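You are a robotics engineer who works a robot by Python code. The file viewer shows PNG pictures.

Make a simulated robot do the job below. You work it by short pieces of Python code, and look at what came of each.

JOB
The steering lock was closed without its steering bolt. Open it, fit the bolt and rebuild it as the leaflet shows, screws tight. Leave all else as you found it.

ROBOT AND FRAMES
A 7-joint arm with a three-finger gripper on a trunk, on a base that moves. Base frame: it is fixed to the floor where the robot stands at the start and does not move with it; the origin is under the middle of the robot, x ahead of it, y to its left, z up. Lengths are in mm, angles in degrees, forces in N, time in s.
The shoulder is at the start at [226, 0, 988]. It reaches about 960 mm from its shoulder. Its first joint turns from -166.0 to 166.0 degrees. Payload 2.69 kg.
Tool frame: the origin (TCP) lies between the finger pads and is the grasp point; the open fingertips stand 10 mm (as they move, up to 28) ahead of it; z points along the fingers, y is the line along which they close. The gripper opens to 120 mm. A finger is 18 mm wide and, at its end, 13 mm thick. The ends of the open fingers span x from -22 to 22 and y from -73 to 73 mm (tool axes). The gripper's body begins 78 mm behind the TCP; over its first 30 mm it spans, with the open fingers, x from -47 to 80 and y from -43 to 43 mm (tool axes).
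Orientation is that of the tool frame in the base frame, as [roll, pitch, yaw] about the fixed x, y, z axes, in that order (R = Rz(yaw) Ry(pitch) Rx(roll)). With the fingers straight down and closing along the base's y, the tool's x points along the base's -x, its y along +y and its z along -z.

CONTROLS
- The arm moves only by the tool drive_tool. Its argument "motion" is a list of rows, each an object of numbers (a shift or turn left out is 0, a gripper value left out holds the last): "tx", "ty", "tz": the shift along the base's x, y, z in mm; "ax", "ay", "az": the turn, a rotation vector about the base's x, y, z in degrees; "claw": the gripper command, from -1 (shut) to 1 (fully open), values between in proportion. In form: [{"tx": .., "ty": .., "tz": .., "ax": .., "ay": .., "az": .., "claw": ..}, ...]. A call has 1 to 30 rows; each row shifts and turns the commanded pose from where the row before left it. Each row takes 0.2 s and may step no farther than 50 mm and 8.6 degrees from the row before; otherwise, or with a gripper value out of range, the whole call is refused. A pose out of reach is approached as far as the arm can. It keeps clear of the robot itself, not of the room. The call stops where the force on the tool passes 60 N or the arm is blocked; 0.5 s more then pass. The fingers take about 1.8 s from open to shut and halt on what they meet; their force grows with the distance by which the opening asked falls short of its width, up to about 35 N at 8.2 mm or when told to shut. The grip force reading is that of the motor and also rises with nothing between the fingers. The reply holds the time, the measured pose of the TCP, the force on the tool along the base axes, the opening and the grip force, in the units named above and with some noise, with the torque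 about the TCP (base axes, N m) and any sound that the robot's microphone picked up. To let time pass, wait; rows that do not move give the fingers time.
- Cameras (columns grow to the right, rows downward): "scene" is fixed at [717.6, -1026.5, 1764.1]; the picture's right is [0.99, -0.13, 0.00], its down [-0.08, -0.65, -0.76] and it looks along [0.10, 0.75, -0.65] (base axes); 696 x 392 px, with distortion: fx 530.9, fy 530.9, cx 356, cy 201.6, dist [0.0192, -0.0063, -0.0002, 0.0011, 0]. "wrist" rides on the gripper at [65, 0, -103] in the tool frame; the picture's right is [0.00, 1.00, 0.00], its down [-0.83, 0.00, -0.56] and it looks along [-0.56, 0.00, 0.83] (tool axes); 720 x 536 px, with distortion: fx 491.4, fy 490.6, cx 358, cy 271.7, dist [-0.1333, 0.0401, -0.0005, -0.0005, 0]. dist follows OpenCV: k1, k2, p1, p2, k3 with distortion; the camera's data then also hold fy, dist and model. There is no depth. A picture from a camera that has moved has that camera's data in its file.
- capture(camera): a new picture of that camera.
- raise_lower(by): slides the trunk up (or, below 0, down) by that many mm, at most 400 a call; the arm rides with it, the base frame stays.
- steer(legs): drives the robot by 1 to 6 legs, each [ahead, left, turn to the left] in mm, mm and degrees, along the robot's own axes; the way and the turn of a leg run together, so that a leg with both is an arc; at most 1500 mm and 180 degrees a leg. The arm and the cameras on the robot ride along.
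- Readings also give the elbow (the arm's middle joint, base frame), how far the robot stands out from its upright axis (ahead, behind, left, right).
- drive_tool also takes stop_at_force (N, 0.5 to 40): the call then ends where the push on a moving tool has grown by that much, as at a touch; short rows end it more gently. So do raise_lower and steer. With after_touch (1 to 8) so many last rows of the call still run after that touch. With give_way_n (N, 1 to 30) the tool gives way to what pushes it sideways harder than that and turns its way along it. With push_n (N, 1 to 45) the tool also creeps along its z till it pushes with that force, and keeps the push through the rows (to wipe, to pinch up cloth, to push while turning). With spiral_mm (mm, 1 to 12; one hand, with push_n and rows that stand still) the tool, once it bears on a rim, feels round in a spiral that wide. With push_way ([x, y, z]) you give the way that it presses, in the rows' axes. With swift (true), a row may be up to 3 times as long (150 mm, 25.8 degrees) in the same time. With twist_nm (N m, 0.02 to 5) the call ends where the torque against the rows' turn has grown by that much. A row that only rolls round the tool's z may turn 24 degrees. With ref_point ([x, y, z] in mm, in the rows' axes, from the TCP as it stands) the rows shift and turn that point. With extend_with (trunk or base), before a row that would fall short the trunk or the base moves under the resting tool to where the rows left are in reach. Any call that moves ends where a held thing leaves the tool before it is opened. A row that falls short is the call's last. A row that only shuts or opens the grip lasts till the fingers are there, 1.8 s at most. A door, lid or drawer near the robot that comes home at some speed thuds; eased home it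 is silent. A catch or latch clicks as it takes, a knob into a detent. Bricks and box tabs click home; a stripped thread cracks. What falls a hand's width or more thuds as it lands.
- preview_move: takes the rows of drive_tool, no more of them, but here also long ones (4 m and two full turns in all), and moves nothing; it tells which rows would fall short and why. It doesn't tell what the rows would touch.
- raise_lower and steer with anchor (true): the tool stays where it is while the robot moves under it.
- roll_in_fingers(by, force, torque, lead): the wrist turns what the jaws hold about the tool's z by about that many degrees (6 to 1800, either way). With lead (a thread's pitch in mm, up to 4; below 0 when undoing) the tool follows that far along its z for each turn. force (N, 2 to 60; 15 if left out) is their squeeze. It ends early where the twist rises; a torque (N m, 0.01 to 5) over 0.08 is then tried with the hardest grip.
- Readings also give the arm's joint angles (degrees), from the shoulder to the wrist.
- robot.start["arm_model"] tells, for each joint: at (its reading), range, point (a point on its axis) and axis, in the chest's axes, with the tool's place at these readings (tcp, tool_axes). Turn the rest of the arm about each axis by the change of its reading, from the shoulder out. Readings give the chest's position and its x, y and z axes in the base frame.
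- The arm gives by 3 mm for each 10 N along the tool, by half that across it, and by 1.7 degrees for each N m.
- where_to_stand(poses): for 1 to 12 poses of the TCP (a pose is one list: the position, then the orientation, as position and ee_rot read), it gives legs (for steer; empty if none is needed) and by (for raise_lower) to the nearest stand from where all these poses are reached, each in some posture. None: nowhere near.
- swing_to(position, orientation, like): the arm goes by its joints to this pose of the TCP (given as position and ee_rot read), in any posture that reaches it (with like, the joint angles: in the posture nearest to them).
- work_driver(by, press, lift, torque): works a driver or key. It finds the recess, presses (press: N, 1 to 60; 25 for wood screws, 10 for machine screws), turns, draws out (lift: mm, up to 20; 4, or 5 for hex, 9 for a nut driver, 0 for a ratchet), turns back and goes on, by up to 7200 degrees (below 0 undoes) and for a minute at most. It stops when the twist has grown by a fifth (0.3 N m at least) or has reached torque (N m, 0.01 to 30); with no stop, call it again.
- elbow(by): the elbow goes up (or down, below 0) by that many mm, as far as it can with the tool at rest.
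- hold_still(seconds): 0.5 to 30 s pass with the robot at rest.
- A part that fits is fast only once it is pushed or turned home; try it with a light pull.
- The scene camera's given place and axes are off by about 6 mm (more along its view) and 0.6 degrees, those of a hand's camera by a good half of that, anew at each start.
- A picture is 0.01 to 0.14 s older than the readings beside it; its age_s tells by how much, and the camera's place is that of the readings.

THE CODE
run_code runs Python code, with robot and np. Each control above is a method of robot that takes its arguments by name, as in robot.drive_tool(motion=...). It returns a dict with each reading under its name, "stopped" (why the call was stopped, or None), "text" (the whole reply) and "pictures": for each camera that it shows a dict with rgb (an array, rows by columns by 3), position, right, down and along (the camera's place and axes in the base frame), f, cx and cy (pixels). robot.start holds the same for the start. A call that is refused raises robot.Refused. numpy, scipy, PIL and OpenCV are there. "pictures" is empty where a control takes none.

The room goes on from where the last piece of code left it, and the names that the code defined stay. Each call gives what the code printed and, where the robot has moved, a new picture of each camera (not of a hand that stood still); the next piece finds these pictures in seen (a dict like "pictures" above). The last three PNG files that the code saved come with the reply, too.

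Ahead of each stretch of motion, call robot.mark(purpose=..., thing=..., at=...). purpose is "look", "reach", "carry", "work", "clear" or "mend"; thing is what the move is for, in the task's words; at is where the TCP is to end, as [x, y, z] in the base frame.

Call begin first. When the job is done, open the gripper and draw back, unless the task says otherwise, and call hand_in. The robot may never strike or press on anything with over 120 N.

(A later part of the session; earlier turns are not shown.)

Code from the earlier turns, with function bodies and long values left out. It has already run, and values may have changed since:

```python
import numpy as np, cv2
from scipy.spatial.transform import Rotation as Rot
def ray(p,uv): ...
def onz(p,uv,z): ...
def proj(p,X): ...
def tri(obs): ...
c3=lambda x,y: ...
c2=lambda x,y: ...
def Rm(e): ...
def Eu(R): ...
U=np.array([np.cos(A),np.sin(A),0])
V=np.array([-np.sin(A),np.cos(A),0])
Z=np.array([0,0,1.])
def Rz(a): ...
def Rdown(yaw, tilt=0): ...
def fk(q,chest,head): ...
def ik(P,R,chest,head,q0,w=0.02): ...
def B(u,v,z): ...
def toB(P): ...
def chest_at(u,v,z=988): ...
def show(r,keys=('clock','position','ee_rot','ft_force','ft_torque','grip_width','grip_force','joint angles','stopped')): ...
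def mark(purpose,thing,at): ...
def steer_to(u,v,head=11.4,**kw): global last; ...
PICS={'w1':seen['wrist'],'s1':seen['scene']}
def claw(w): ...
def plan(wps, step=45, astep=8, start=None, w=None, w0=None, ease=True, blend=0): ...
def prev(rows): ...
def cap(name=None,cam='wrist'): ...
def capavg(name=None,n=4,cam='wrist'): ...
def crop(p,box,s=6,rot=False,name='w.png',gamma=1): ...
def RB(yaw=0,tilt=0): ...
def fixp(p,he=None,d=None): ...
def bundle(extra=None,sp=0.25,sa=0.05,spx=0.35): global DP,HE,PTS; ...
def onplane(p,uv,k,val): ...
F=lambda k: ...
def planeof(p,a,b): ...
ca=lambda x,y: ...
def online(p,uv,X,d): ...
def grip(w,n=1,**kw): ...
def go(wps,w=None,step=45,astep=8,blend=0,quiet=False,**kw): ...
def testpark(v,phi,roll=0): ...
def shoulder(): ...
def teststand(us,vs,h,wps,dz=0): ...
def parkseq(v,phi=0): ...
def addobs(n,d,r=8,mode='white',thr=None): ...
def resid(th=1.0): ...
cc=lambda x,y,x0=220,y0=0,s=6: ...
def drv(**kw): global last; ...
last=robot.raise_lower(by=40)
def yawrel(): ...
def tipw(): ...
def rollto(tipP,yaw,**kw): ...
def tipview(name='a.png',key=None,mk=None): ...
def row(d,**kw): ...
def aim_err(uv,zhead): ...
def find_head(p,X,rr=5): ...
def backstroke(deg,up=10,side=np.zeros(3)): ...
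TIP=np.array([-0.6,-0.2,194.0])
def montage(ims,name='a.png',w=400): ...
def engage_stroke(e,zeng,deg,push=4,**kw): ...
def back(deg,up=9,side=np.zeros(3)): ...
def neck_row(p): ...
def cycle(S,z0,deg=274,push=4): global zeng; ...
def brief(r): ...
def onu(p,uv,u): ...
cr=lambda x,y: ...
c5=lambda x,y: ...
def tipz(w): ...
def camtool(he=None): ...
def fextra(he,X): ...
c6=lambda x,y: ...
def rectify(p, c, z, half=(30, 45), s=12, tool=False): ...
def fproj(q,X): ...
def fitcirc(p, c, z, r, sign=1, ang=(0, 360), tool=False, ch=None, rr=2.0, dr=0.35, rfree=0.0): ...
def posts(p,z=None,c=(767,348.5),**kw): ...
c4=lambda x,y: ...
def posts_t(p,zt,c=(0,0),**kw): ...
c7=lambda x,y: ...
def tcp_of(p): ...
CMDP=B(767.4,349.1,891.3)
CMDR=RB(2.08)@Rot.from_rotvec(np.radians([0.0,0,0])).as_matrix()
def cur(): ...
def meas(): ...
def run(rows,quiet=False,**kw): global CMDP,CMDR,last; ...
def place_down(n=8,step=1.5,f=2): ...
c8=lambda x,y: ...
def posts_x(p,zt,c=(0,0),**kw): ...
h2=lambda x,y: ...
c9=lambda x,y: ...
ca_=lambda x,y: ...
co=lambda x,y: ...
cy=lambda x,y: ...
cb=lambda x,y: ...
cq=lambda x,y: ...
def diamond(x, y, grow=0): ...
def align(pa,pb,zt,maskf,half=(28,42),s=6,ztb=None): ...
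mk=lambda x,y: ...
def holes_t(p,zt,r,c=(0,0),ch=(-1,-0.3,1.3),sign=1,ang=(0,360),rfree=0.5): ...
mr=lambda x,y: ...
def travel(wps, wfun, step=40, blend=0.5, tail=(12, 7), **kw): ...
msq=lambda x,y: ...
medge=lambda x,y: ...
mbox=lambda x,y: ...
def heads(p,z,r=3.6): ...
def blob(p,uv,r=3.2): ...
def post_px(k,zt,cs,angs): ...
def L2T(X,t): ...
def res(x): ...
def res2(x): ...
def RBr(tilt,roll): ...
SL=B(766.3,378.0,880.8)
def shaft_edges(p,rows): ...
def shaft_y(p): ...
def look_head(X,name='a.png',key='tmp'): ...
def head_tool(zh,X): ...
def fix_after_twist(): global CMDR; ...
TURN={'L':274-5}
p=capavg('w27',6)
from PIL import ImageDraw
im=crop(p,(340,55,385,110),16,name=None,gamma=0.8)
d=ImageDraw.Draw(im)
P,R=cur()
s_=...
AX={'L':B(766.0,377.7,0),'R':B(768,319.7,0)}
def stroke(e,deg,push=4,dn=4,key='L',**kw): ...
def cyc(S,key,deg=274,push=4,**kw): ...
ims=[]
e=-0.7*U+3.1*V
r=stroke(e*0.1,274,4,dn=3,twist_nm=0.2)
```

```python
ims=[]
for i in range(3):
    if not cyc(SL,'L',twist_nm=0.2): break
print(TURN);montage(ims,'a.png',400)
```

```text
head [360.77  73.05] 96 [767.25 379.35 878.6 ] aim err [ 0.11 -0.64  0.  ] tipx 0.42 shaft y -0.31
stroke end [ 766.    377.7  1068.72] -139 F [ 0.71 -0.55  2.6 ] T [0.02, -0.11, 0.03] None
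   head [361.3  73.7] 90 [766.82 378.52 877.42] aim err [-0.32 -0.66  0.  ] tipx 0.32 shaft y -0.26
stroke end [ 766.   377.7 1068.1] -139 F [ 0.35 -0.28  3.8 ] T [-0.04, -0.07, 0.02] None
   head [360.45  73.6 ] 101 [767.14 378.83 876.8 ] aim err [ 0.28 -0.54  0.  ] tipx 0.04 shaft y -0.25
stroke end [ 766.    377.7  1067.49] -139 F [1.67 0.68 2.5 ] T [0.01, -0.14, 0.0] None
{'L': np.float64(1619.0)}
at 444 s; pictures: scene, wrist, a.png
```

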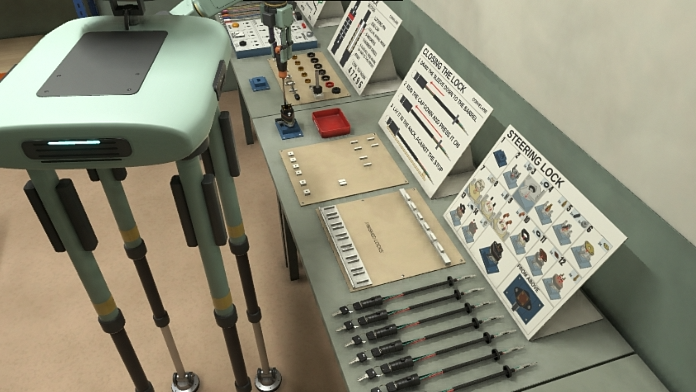

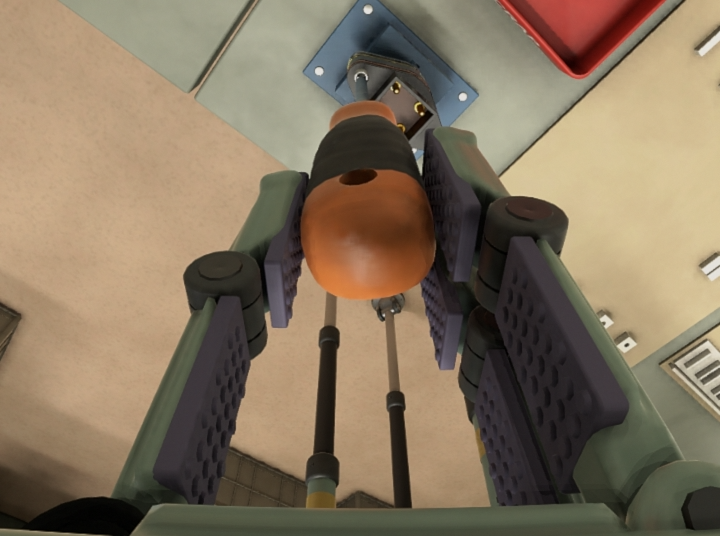

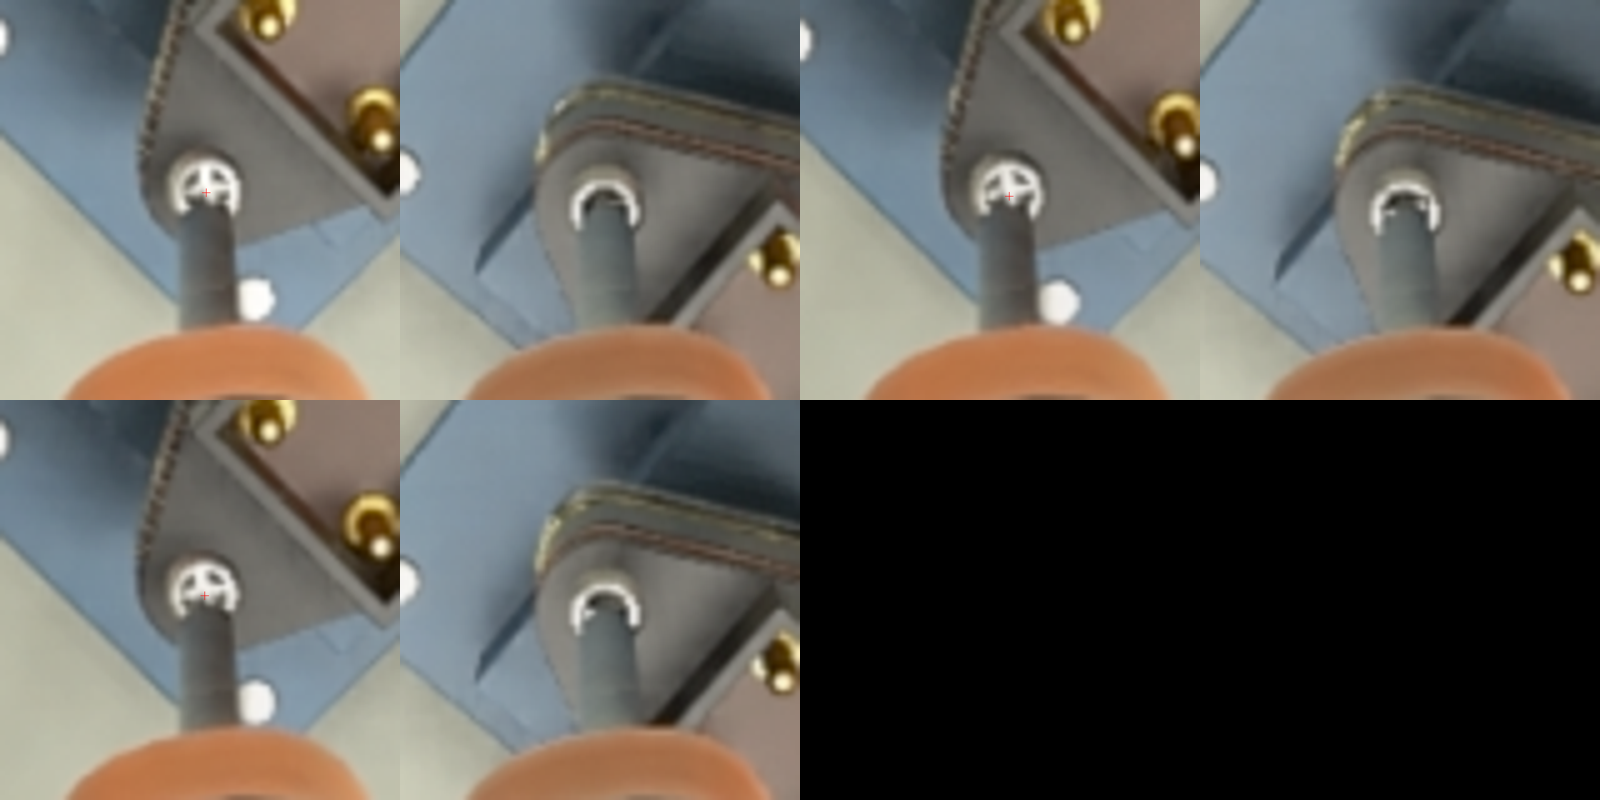

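```python
def stroke(e,deg,push=4,dn=4,key='L',rate=23.9,**kw):
    P,R=cur();d=(AX[key]-P-e)*[1,1,0]
    if np.linalg.norm(d)>2.5: d*=2.5/np.linalg.norm(d)
    n=int(np.ceil((deg-8)/rate))
    pre=[row(e),dict(tz=-dn*.5),dict(tz=-dn*.5)] if np.linalg.norm(e)>2.5 else [row(e-Z*dn*.5),dict(tz=-dn*.5),dict()]
    r=run(pre+[row(d,az=-8)]+[dict(az=-(deg-8)/n)]*n,push_n=push,quiet=True,**kw)
    if r['stopped']: fix_after_twist()
    print('stroke end',toB(cur()[0]),round(yawrel()),'F',toB(r['ft_force']),'T',r['ft_torque'],r['stopped']);
    if 'sound' in r['text'] or 'heard' in r['text']: print(r['text'])
    return r
ims=[]
cyc(SL,'L',push=5,twist_nm=0.15,rate=14)
print(TURN);montage(ims,'a.png',600)
```

```text
head [360.56  75.06] 89 [766.52 379.46 876.19] aim err [-0.35 -0.01  0.  ] tipx 0.0 shaft y -0.24
stroke end [ 766.    377.7  1067.44] -139 F [ 0.7  -1.06  2.7 ] T [-0.11, -0.02, 0.06] None
{'L': np.float64(1889.0)}
at 452 s; pictures: scene, wrist, a.png
```

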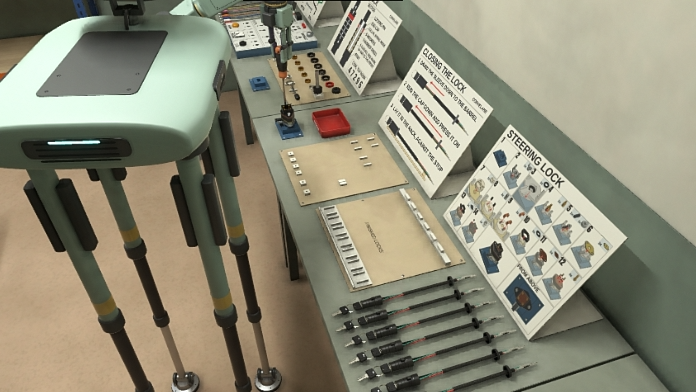

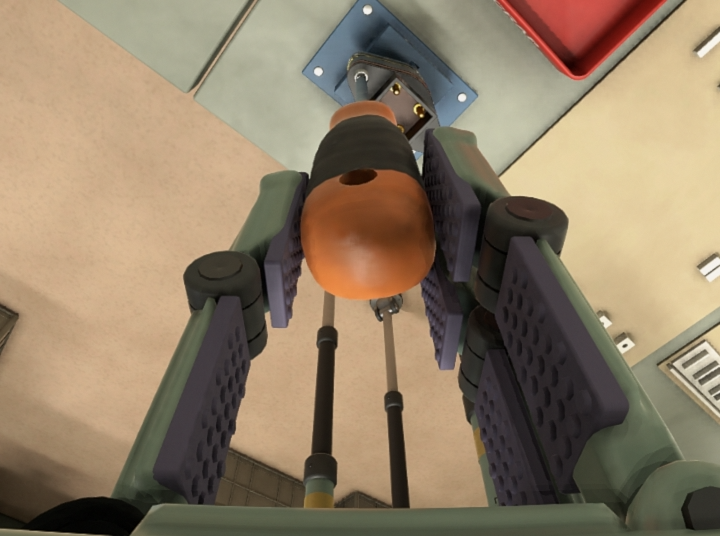

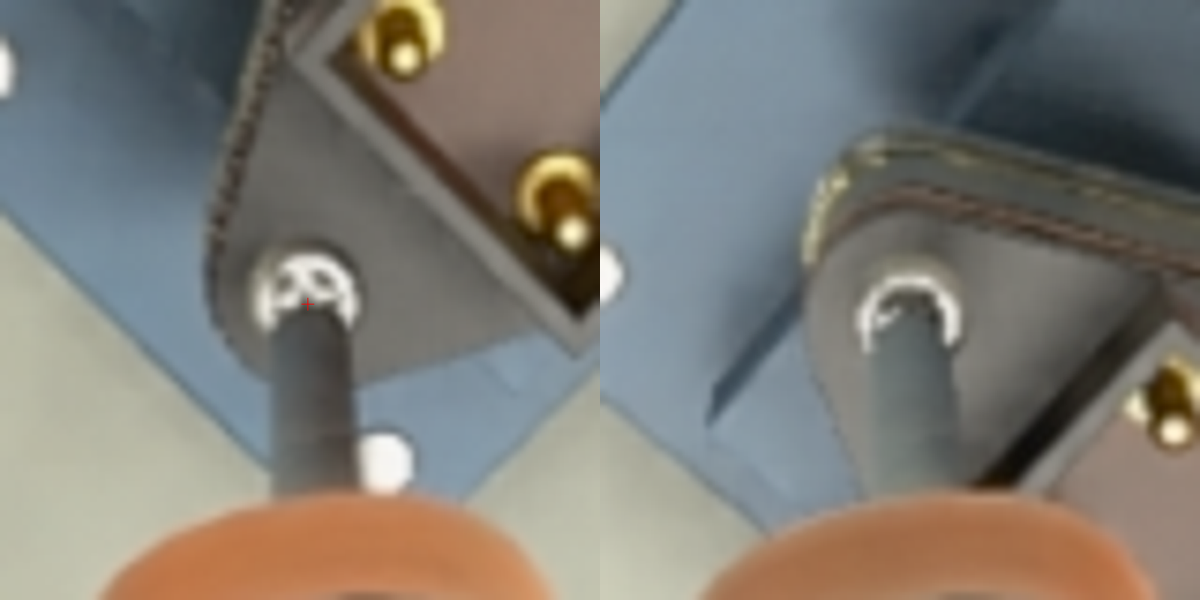

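```python
def lift_back(S,key,to=135):
    zh=cur()[0][2]-191.3
    side=(AX[key]-cur()[0]-RB(to)@np.array([TIP[0],TIP[1],0]))*[1,1,0]
    back(to-yawrel(),up=8,side=side)
    return look_head(np.r_[S[:2],zh],None)
im,e,s=lift_back(SL,'L')
p=capavg('w28',6)
montage([ims[0],crop(p,(320,35,400,115),10,name=None,gamma=0.8),crop(p,(345,58,377,90),25,name=None,gamma=1.8)],'a.png',640)
```

```text
head [360.52  73.29] 98 [766.42 379.14 876.14] aim err [ 0.46 -0.77  0.  ] tipx -0.06 shaft y -0.17
at 456 s; pictures: scene, wrist, a.png
```

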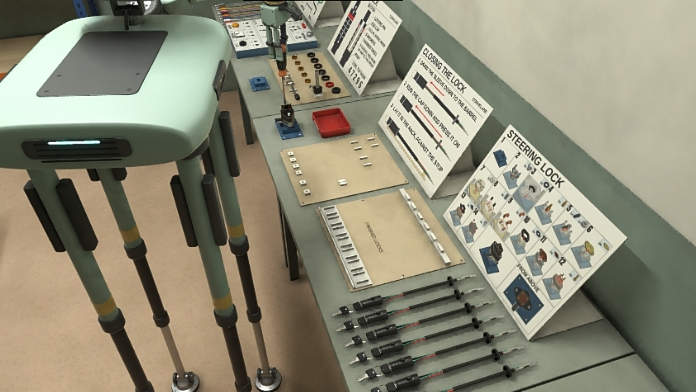

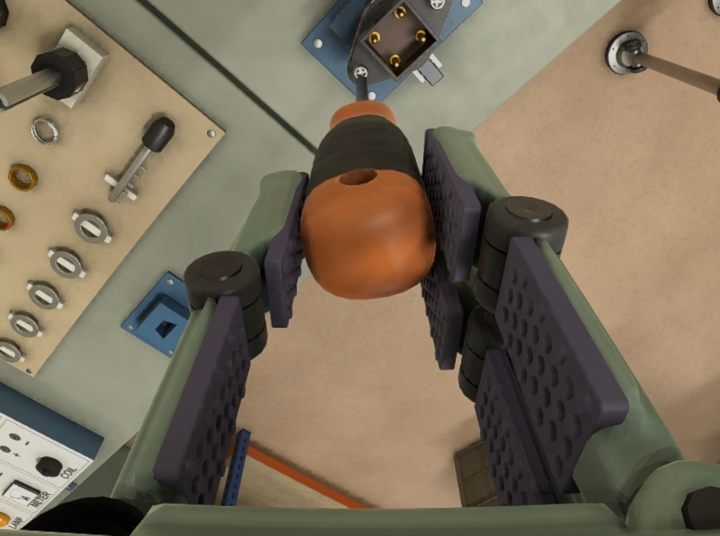

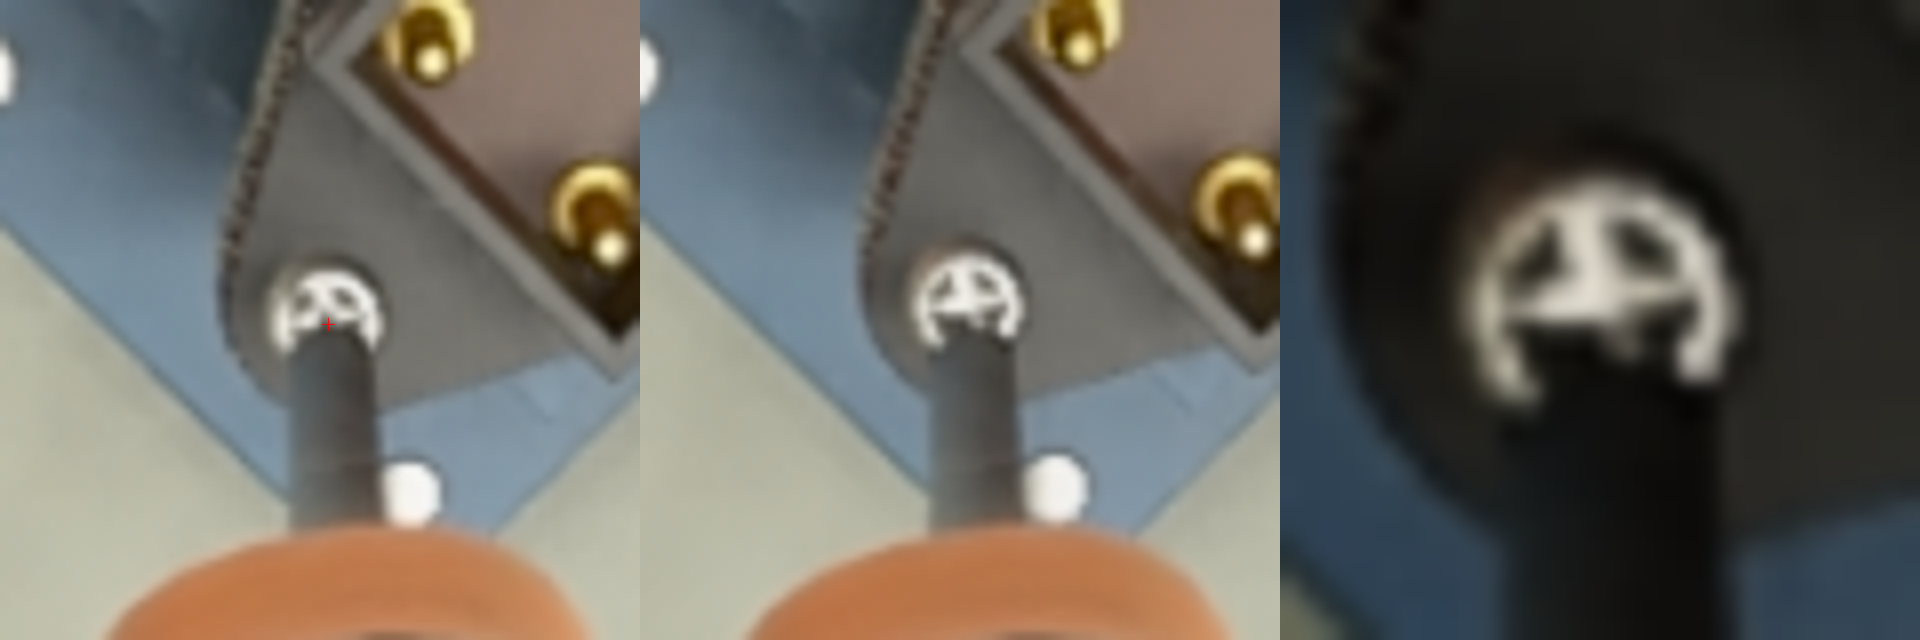

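```python
r=stroke(e,274,6,key='L',rate=12,twist_nm=0.15);TURN['L']+=135-yawrel()-4
print(TURN,r['text']);tipview('a.png')
```

```text
stroke end [ 766.    377.7  1068.16] 111 F [-0.29  0.57 -0.4 ] T [-0.03, 0.02, -0.03] stopped in row 7: the torque grew by the amount asked; the commanded pose is now the measured one
{'L': np.float64(1908.9)} clock: 457.6
position: [677.4, 523.0, 1068.3]
ee_rot: [-179.7, -0.1, -57.9]
ft_force: [-0.4, 0.5, -0.4]
ft_torque: [-0.03, 0.02, -0.03]
grip_width: 32.8
grip_force: 35.0
joint angles: [-19.6, 113.2, 66.9, 99.1, -117.7, -106.7, -124.4]
elbow: [337.7, 505.2, 1182.1]
joints allow a turn about the tool's z of: [300.0, -50.0]
trunk travel left (down, up): [-604.0, 9.0]
robot x, y, heading: [375.5, -42.6, 86.3]
stands out: [639.0, 306.0, 306.0, 322.0]
chest position: [386.5, 83.5, 1026.6]
chest axes: [[0.0663, 0.9978, 0.0], [-0.9978, 0.0663, -0.0001], [-0.0001, 0.0, 1.0]]
stopped in row 7: the torque grew by the amount asked; the commanded pose is now the measured one
at 458 s; pictures: scene, wrist, a.png
```

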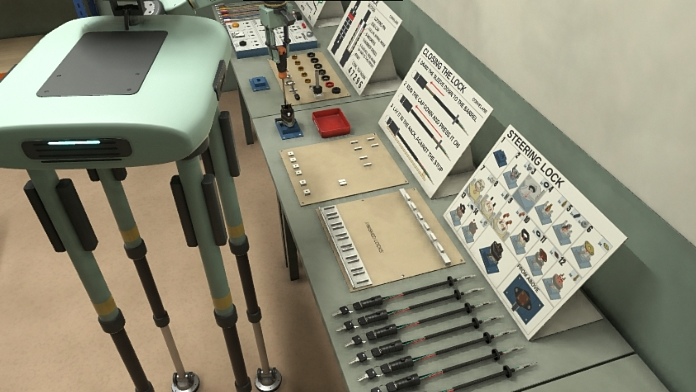

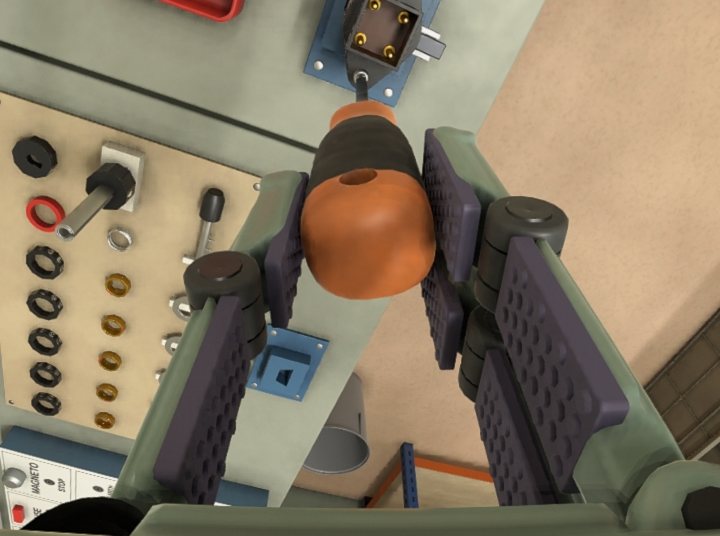

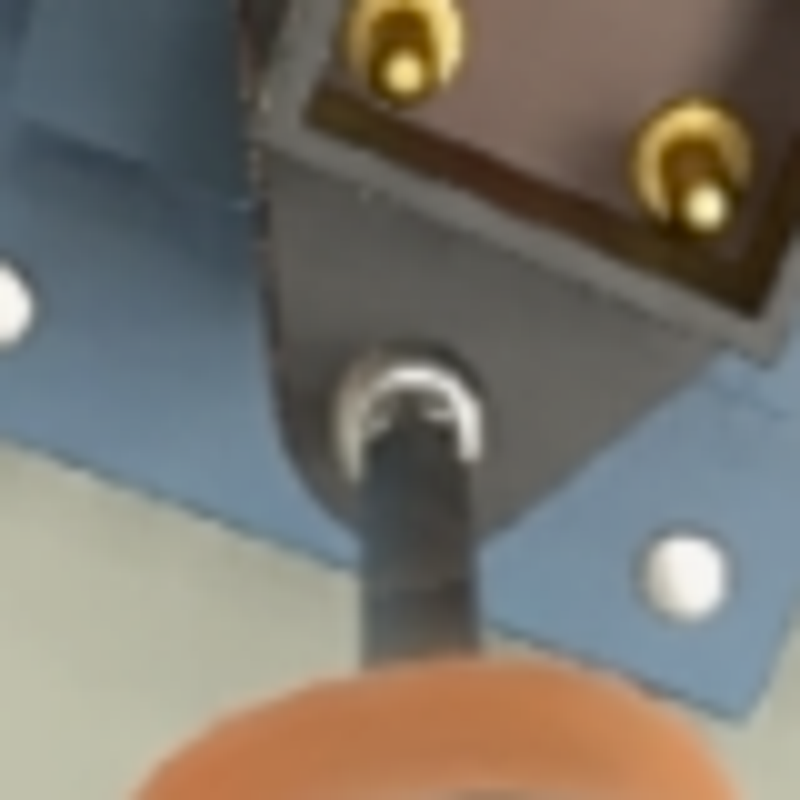

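```python
def tighten(push=12,step=2.0,nrow=2,tmax=0.45,maxdeg=50,first=3):
    y0=yawrel();log=[]
    while True:
        r=run([dict()]*(first if not log else 0)+[dict(az=-step)]*nrow,push_n=push,quiet=True)
        ym=(r['ee_rot'][2]-Rot.from_matrix(RB(0)).as_euler('xyz',degrees=True)[2]+180)%360-180
        log.append(r['ft_torque'][2]);print(round(yawrel(),1),round(ym,1),toB(r['position']),toB(r['ft_force']),r['ft_torque'],r['stopped'],[l for l in r['text'].split('\n') if 'sound' in l or 'heard' in l])
        if log[-1]>=tmax or y0-yawrel()>=maxdeg or r['stopped'] or log[-1]<max(log)-0.15: break
    return log
log=tighten(12,2.5,2,0.4,30)
tipview('a.png')
```

```text
106.1 106.0 [ 767.1   378.75 1068.  ] [ 0.79  0.86 11.6 ] [0.09, 0.05, 0.05] None []
101.1 101.3 [ 765.72  378.01 1067.  ] [-1.35 -0.14 10.8 ] [-0.02, 0.04, 0.19] None []
96.1 96.3 [ 765.88  378.28 1067.  ] [-0.33  0.37 12.1 ] [0.01, 0.09, 0.27] None []
91.1 91.4 [ 766.15  378.12 1067.  ] [-0.39  0.59  8.2 ] [-0.03, 0.03, 0.32] None []
86.1 86.5 [ 766.59  377.73 1066.8 ] [ 0.27 -0.67 10.6 ] [-0.1, 0.07, 0.33] None []
81.1 81.5 [ 766.62  377.93 1066.8 ] [-1.06 -0.19 11.1 ] [0.0, 0.2, 0.37] None []
at 463 s; pictures: scene, wrist, a.png
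```

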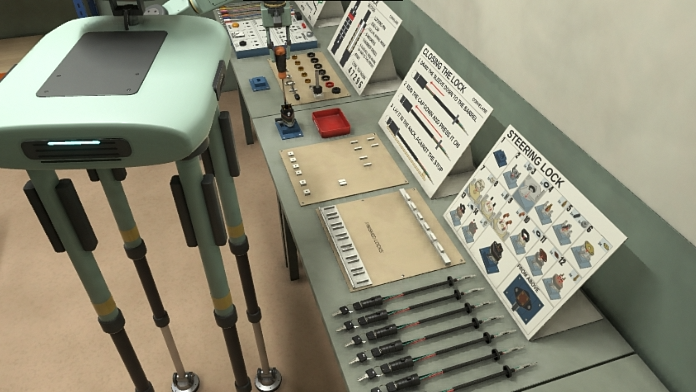

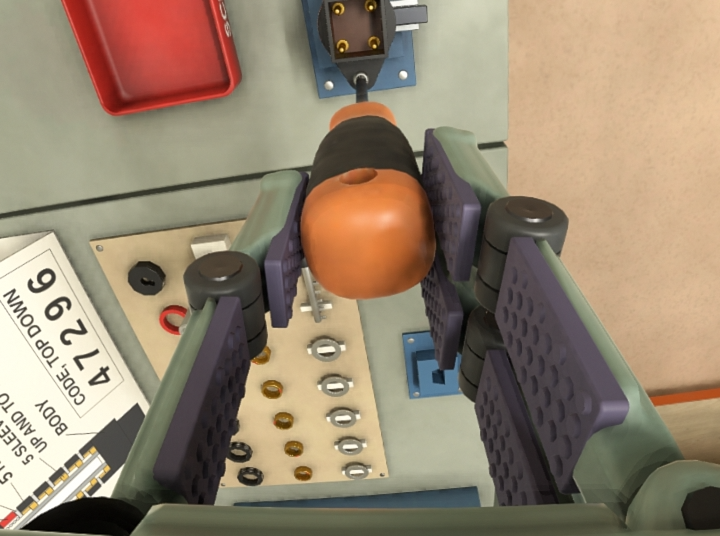

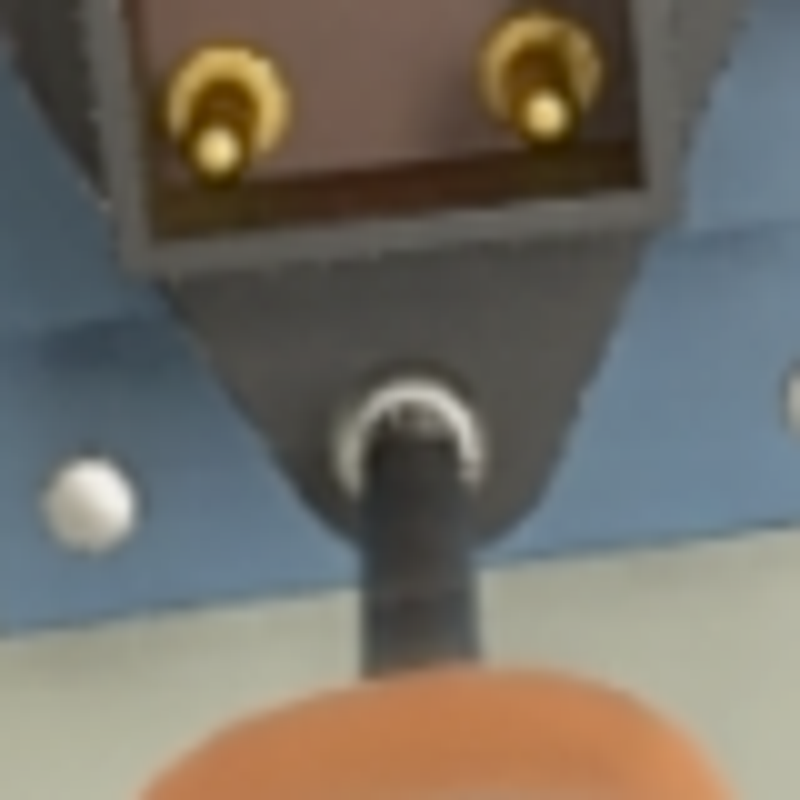

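```python
log=tighten(12,2.5,2,0.42,10,first=0)
r=robot.hold_still(seconds=0.5);print(r['ft_force'],r['ft_torque'])
p=capavg('w29');tipview('a.png')
```

```text
76.1 76.4 [ 766.96  378.06 1066.8 ] [ 0.69 -0.14 12.6 ] [-0.11, -0.07, 0.39] None []
71.1 71.5 [ 766.53  378.46 1067.9 ] [ 0.18 -0.14 11.9 ] [-0.13, 0.08, 0.42] None []
[-0.4, -0.3, 11.9] [-0.09, 0.09, 0.41]
at 465 s; pictures: scene, wrist, a.png
```

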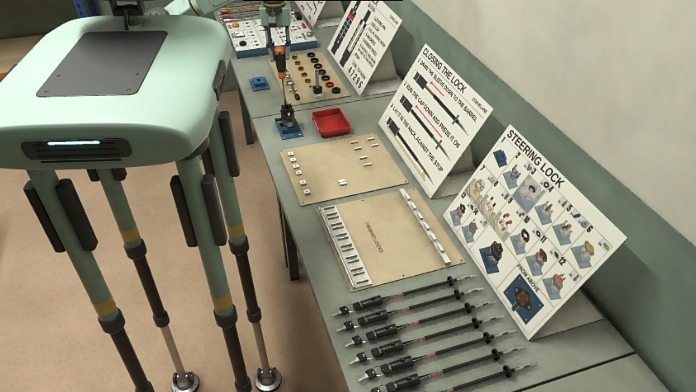

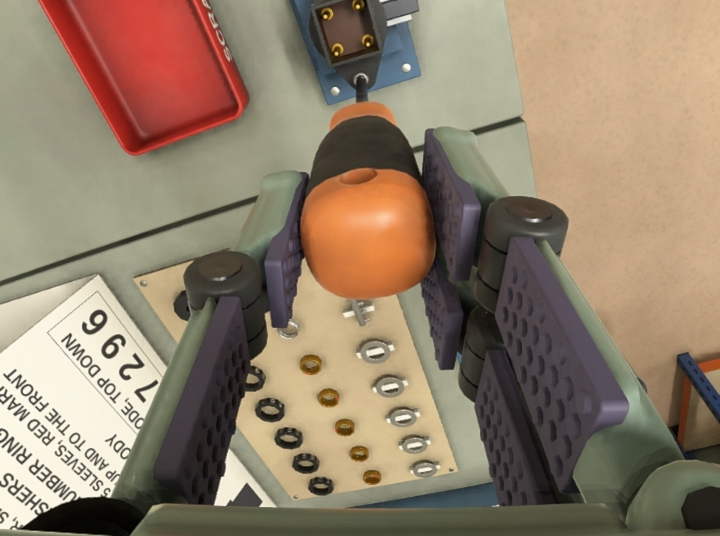

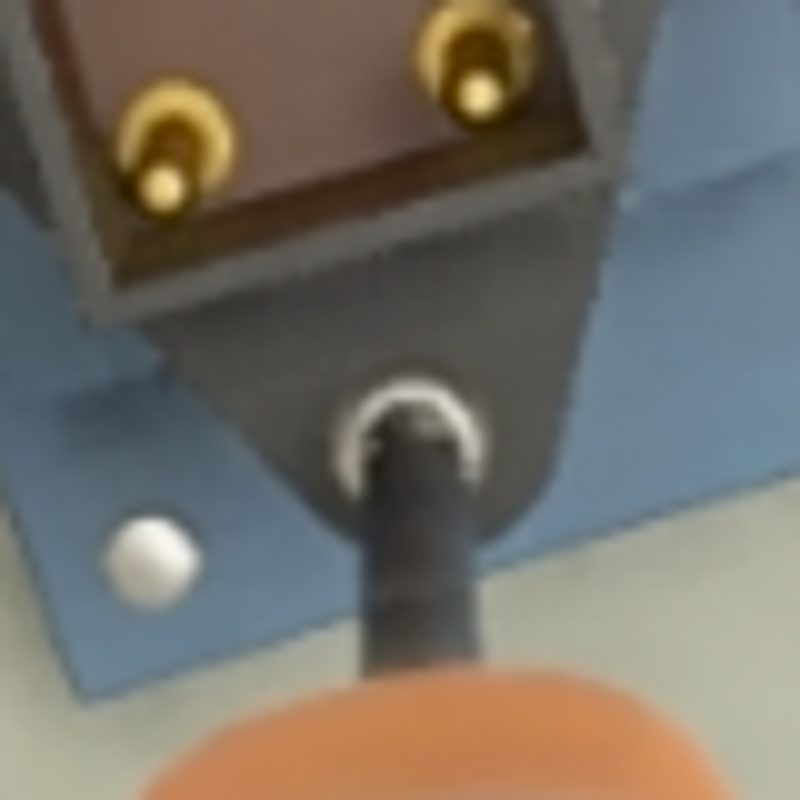

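```python
CMDP[2]-=3.3
AX['R']=B(766.6,319.6,0);SR=B(767.3,320.3,881)
P,R=cur()
mark('reach','right screw',AX['R']+1080*Z)
run([dict(tz=2.5,az=5),dict(tz=9,az=1)],quiet=True)
P,R=cur();Pe=AX['R']-RB(135)@np.array([TIP[0],TIP[1],0])
run(plan([(np.r_[P[:2],1095],RB(85)),(np.r_[Pe[:2],1095],RB(127)),(np.r_[Pe[:2],1080],RB(135))],step=25,blend=0.4)+[dict(),dict()])
im,e,s=look_head(SR,'a.png','w30')
crop(PICS['w30'],(290,0,470,130),7,name='b.png',gamma=0.9)
```

```text
cmd [ 766.43  319.34 1080.  ] res [ 1.03  0.47 -1.68  0.21 -0.07 -0.5 ] F [ 0.35 -0.28 -0.3 ] T [-0.01, 0.0, 0.03] w 32.8 34.8 t 468.6 None
    ['grip_force: 34.8']
   head [363.24  77.67] 82 [765.01 320.49 881.  ] aim err [-1.72 -0.92  0.  ] tipx -1.13 shaft y -0.26
at 469 s; pictures: scene, wrist, a.png, b.png
```

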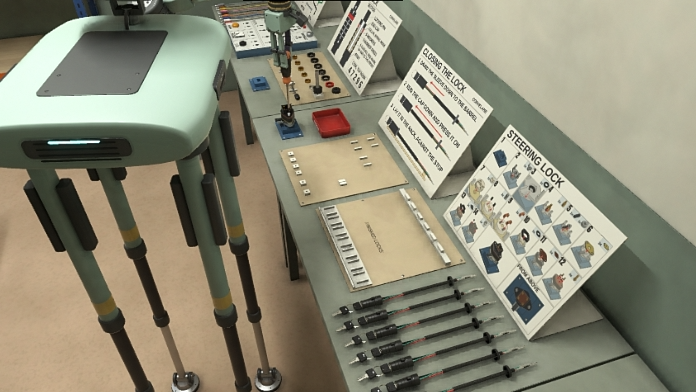

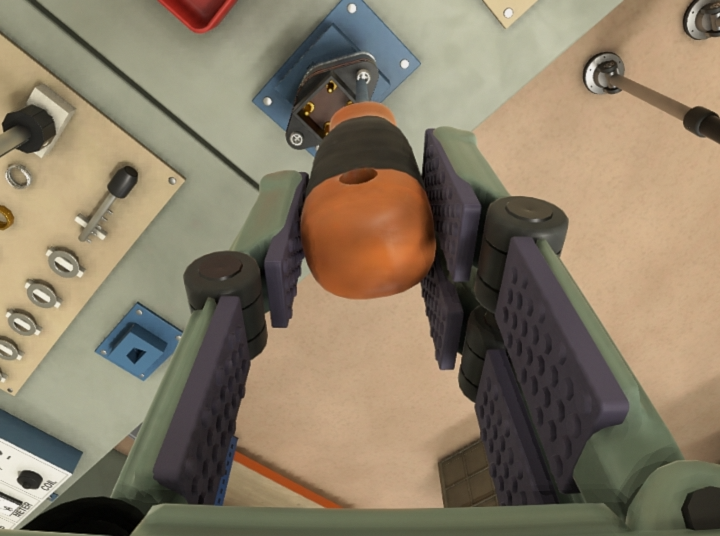

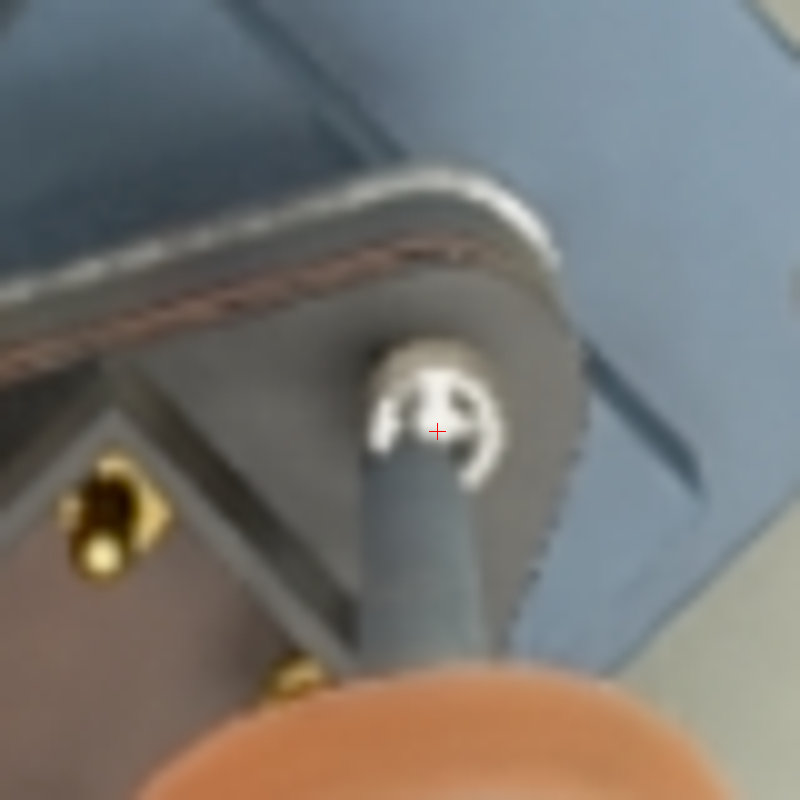

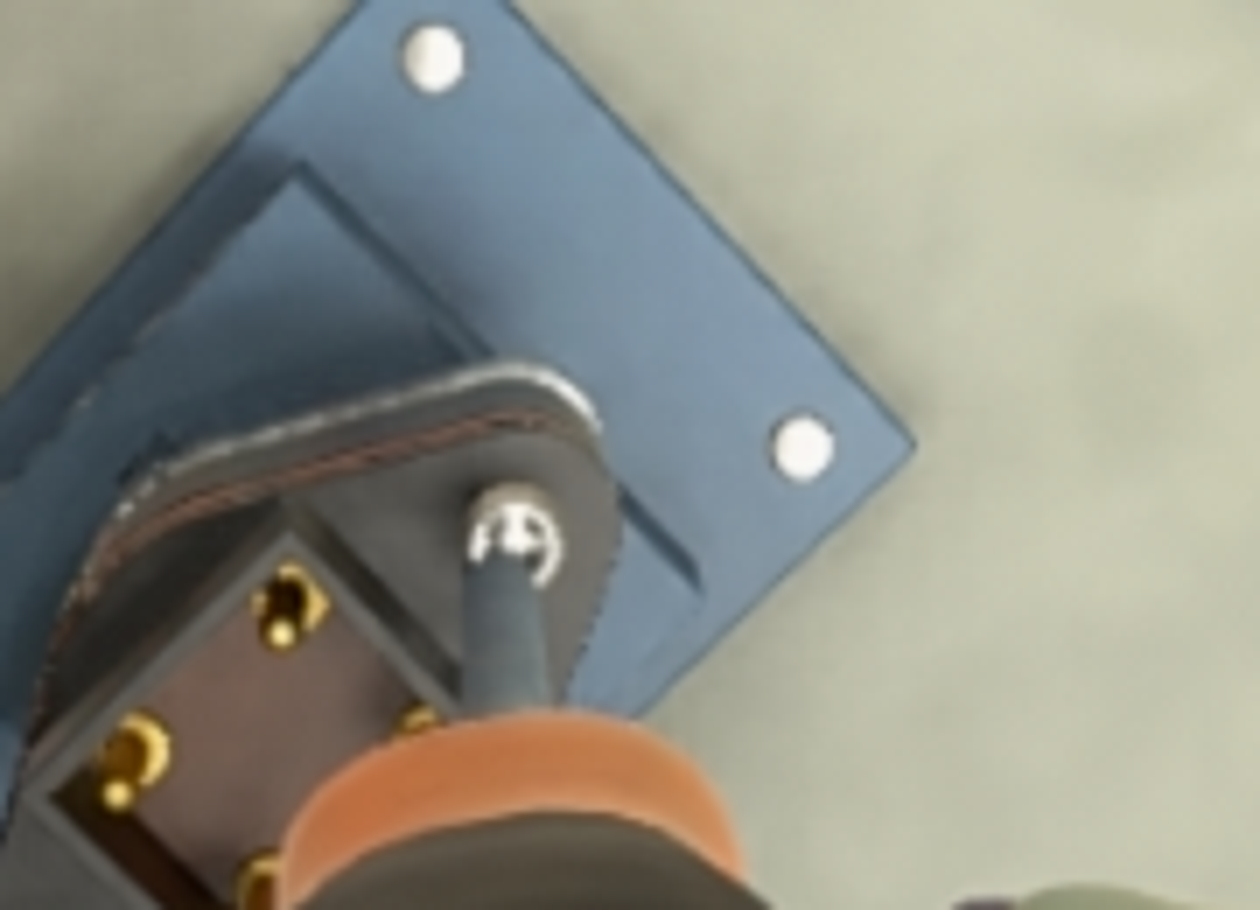

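```python
AX['R']=B(764.7,319.1,0);SR=B(765.3,320.3,881);TURN['R']=0;ims=[]
mark('work','right screw',AX['R']+1067*Z)
run([row(e*0.9)],quiet=True)
r=stroke(e*0.1,274,4,dn=2,key='R',twist_nm=0.2);ims.append(tipview(None));TURN['R']+=135-yawrel()-10
if not r['stopped'] and cur()[0][2]<1072.3: cyc(SR,'R',twist_nm=0.2)
print(TURN);montage(ims,'a.png',500)
```

```text
stroke end [ 764.7   319.1  1070.08] -139 F [0.53 0.61 2.4 ] T [-0.03, -0.12, -0.01] None
   head [361.83  77.85] 68 [765.62 321.45 878.78] aim err [-1.61  0.16  0.  ] tipx -0.63 shaft y -0.06
stroke end [ 764.7   319.1  1069.73] -139 F [ 0.69 -0.14  2.8 ] T [-0.02, -0.18, 0.0] None
{'L': np.float64(1908.9), 'R': np.float64(534.0000000000001)}
at 480 s; pictures: scene, wrist, a.png
```

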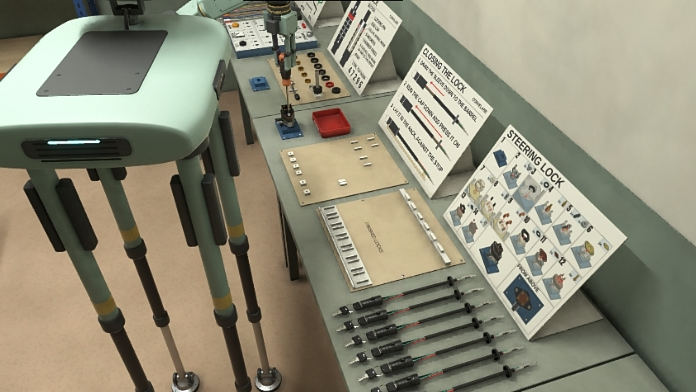

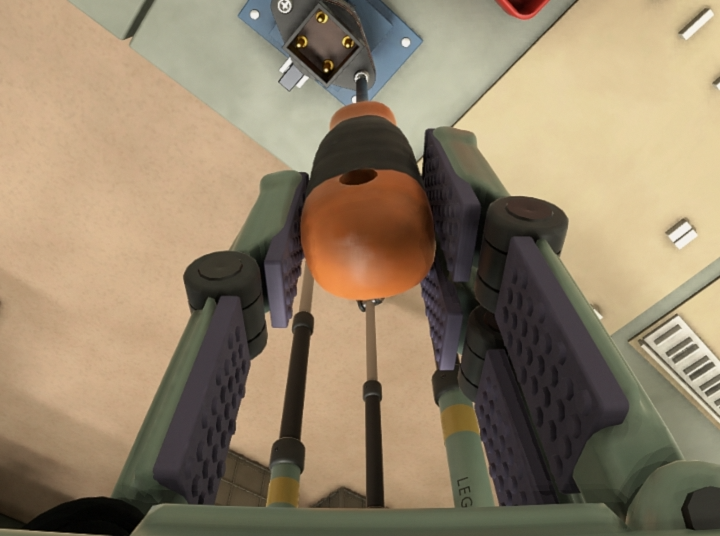

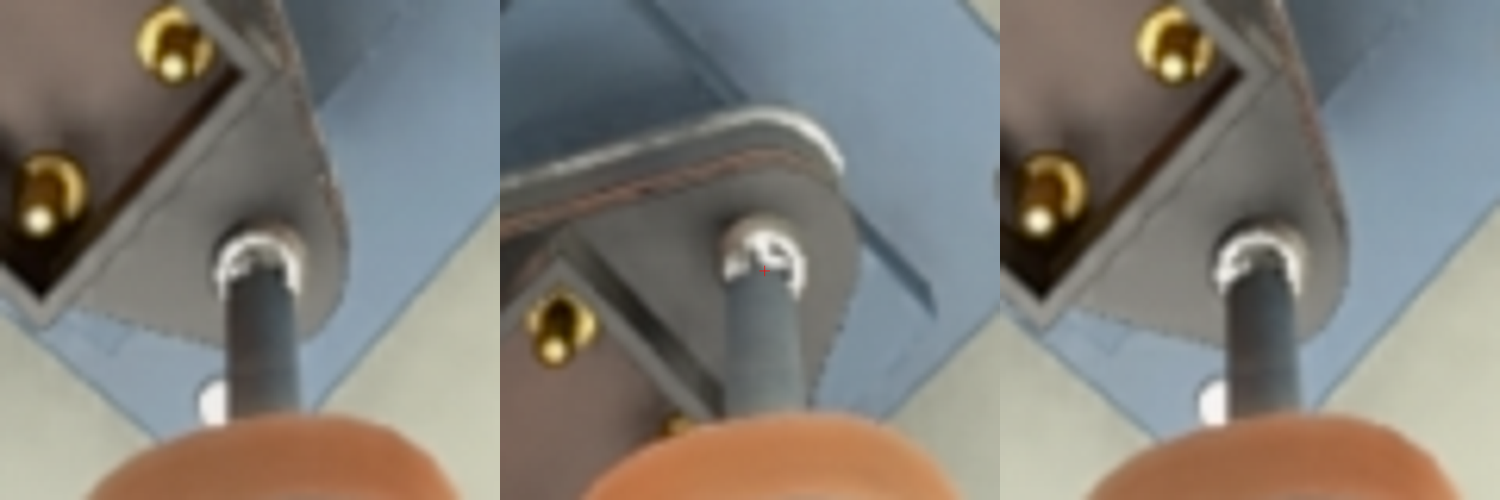

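```python
ims=[]
for i in range(4):
    if not cyc(SR,'R',twist_nm=0.2): break
print(TURN);montage(ims,'a.png',400)
```

```text
head [361.44  76.87] 75 [765.83 322.28 878.43] aim err [-1.07 -0.05  0.  ] tipx -0.58 shaft y -0.09
stroke end [ 764.7   319.1  1069.89] -139 F [ 2.1  -0.22  3.  ] T [-0.02, -0.15, -0.01] None
   head [361.06  77.29] 72 [766.03 320.82 878.59] aim err [-1.23  0.43  0.  ] tipx -0.37 shaft y -0.02
stroke end [ 764.7   319.1  1068.25] -139 F [-0.25  0.26  3.6 ] T [0.02, -0.01, 0.04] None
   head [361.6   75.98] 87 [765.83 321.24 876.95] aim err [-0.91 -0.34  0.  ] tipx -0.37 shaft y -0.02
stroke end [ 764.7   319.1  1068.27] -139 F [0.86 0.23 3.3 ] T [0.0, 0.01, 0.02] None
   head [361.24  77.79] 85 [766.04 321.45 876.97] aim err [-1.47  0.52  0.  ] tipx -0.43 shaft y -0.04
stroke end [ 764.7   319.1  1067.65] -139 F [-1.43  0.49  3.5 ] T [0.03, 0.06, 0.03] None
{'L': np.float64(1908.9), 'R': np.float64(1614.0)}
at 510 s; pictures: scene, wrist, a.png
```

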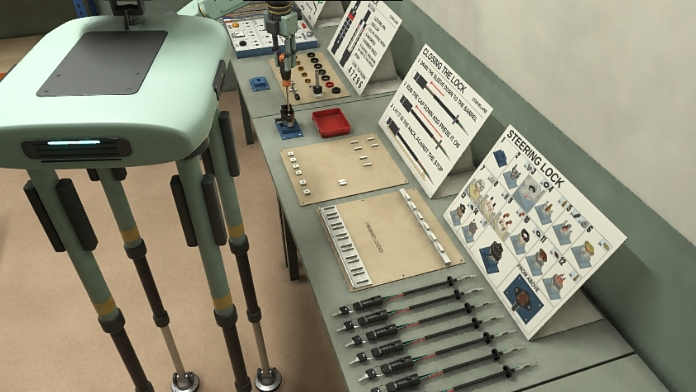

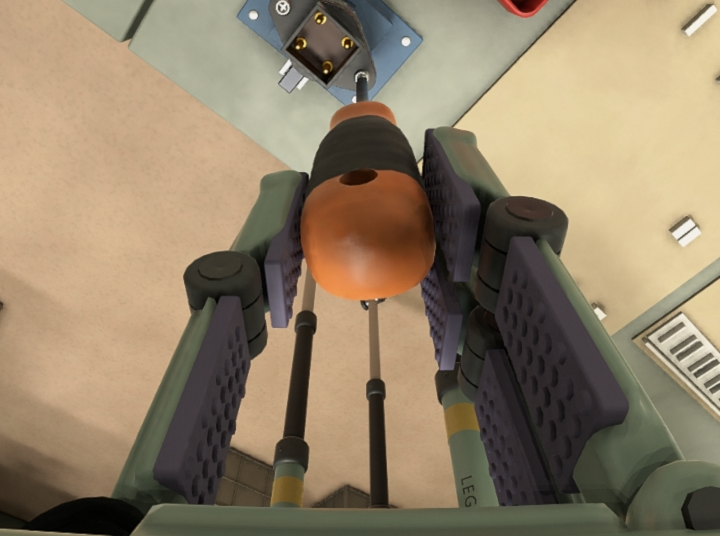

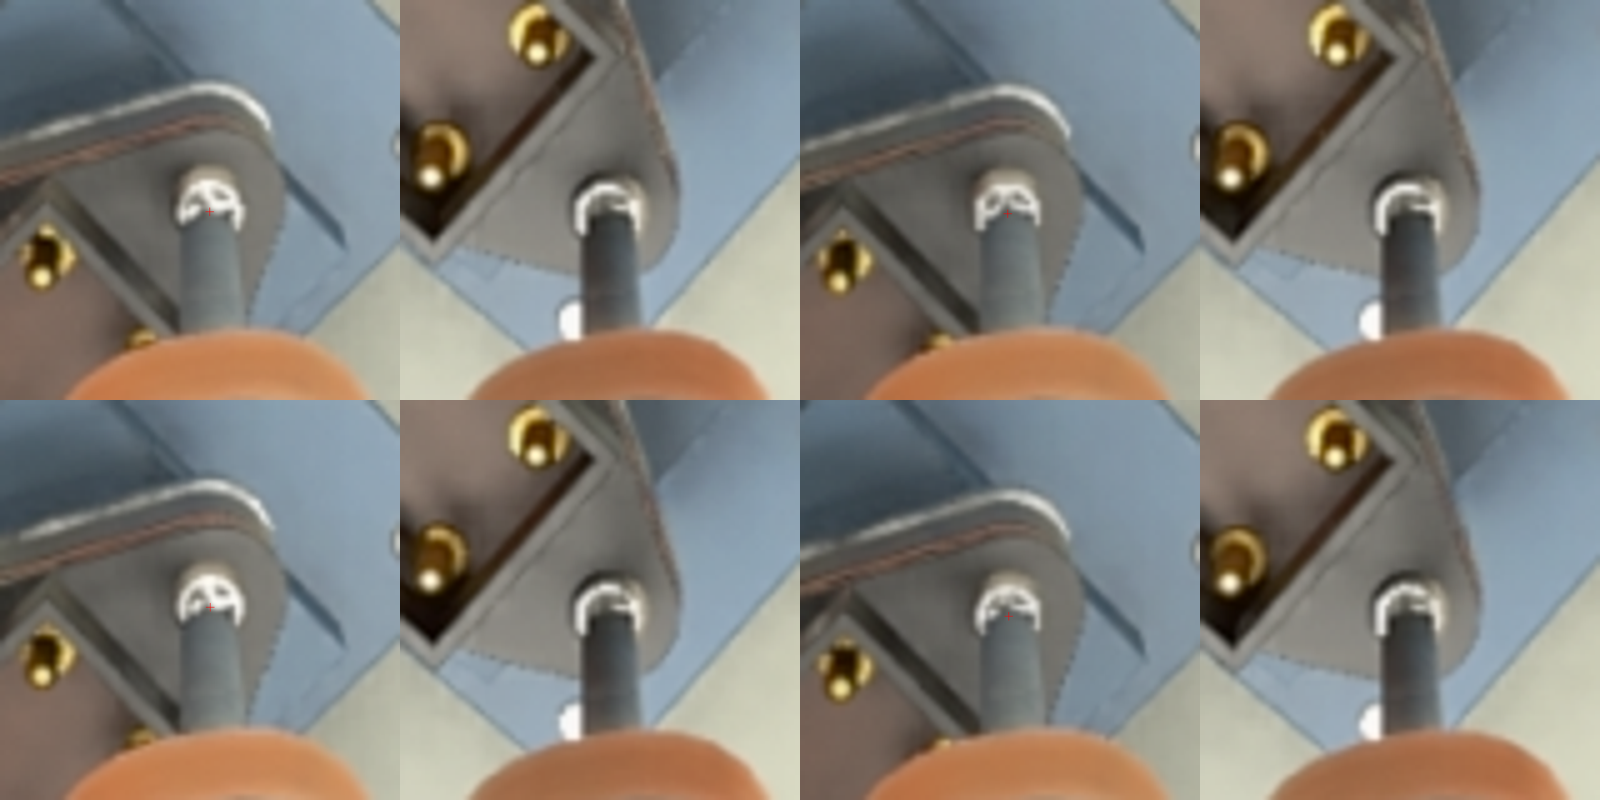

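```python
ims=[]
ok=cyc(SR,'R',push=5,twist_nm=0.15,rate=16)
if ok:
    im,e,s=lift_back(SR,'R');ims.append(im)
print(TURN);montage(ims,'a.png',600)
```

```text
head [361.49  76.88] 76 [764.69 321.34 876.35] aim err [-1.12 -0.04  0.  ] tipx -0.54 shaft y -0.03
stroke end [ 764.7   319.1  1067.07] -73 F [ 0.37 -0.18  1.1 ] T [0.04, -0.13, -0.02] stopped in row 19: the torque grew by the amount asked; the commanded pose is now the measured one
{'L': np.float64(1908.9), 'R': np.float64(1817.8)}
at 517 s; pictures: scene, wrist, a.png
```

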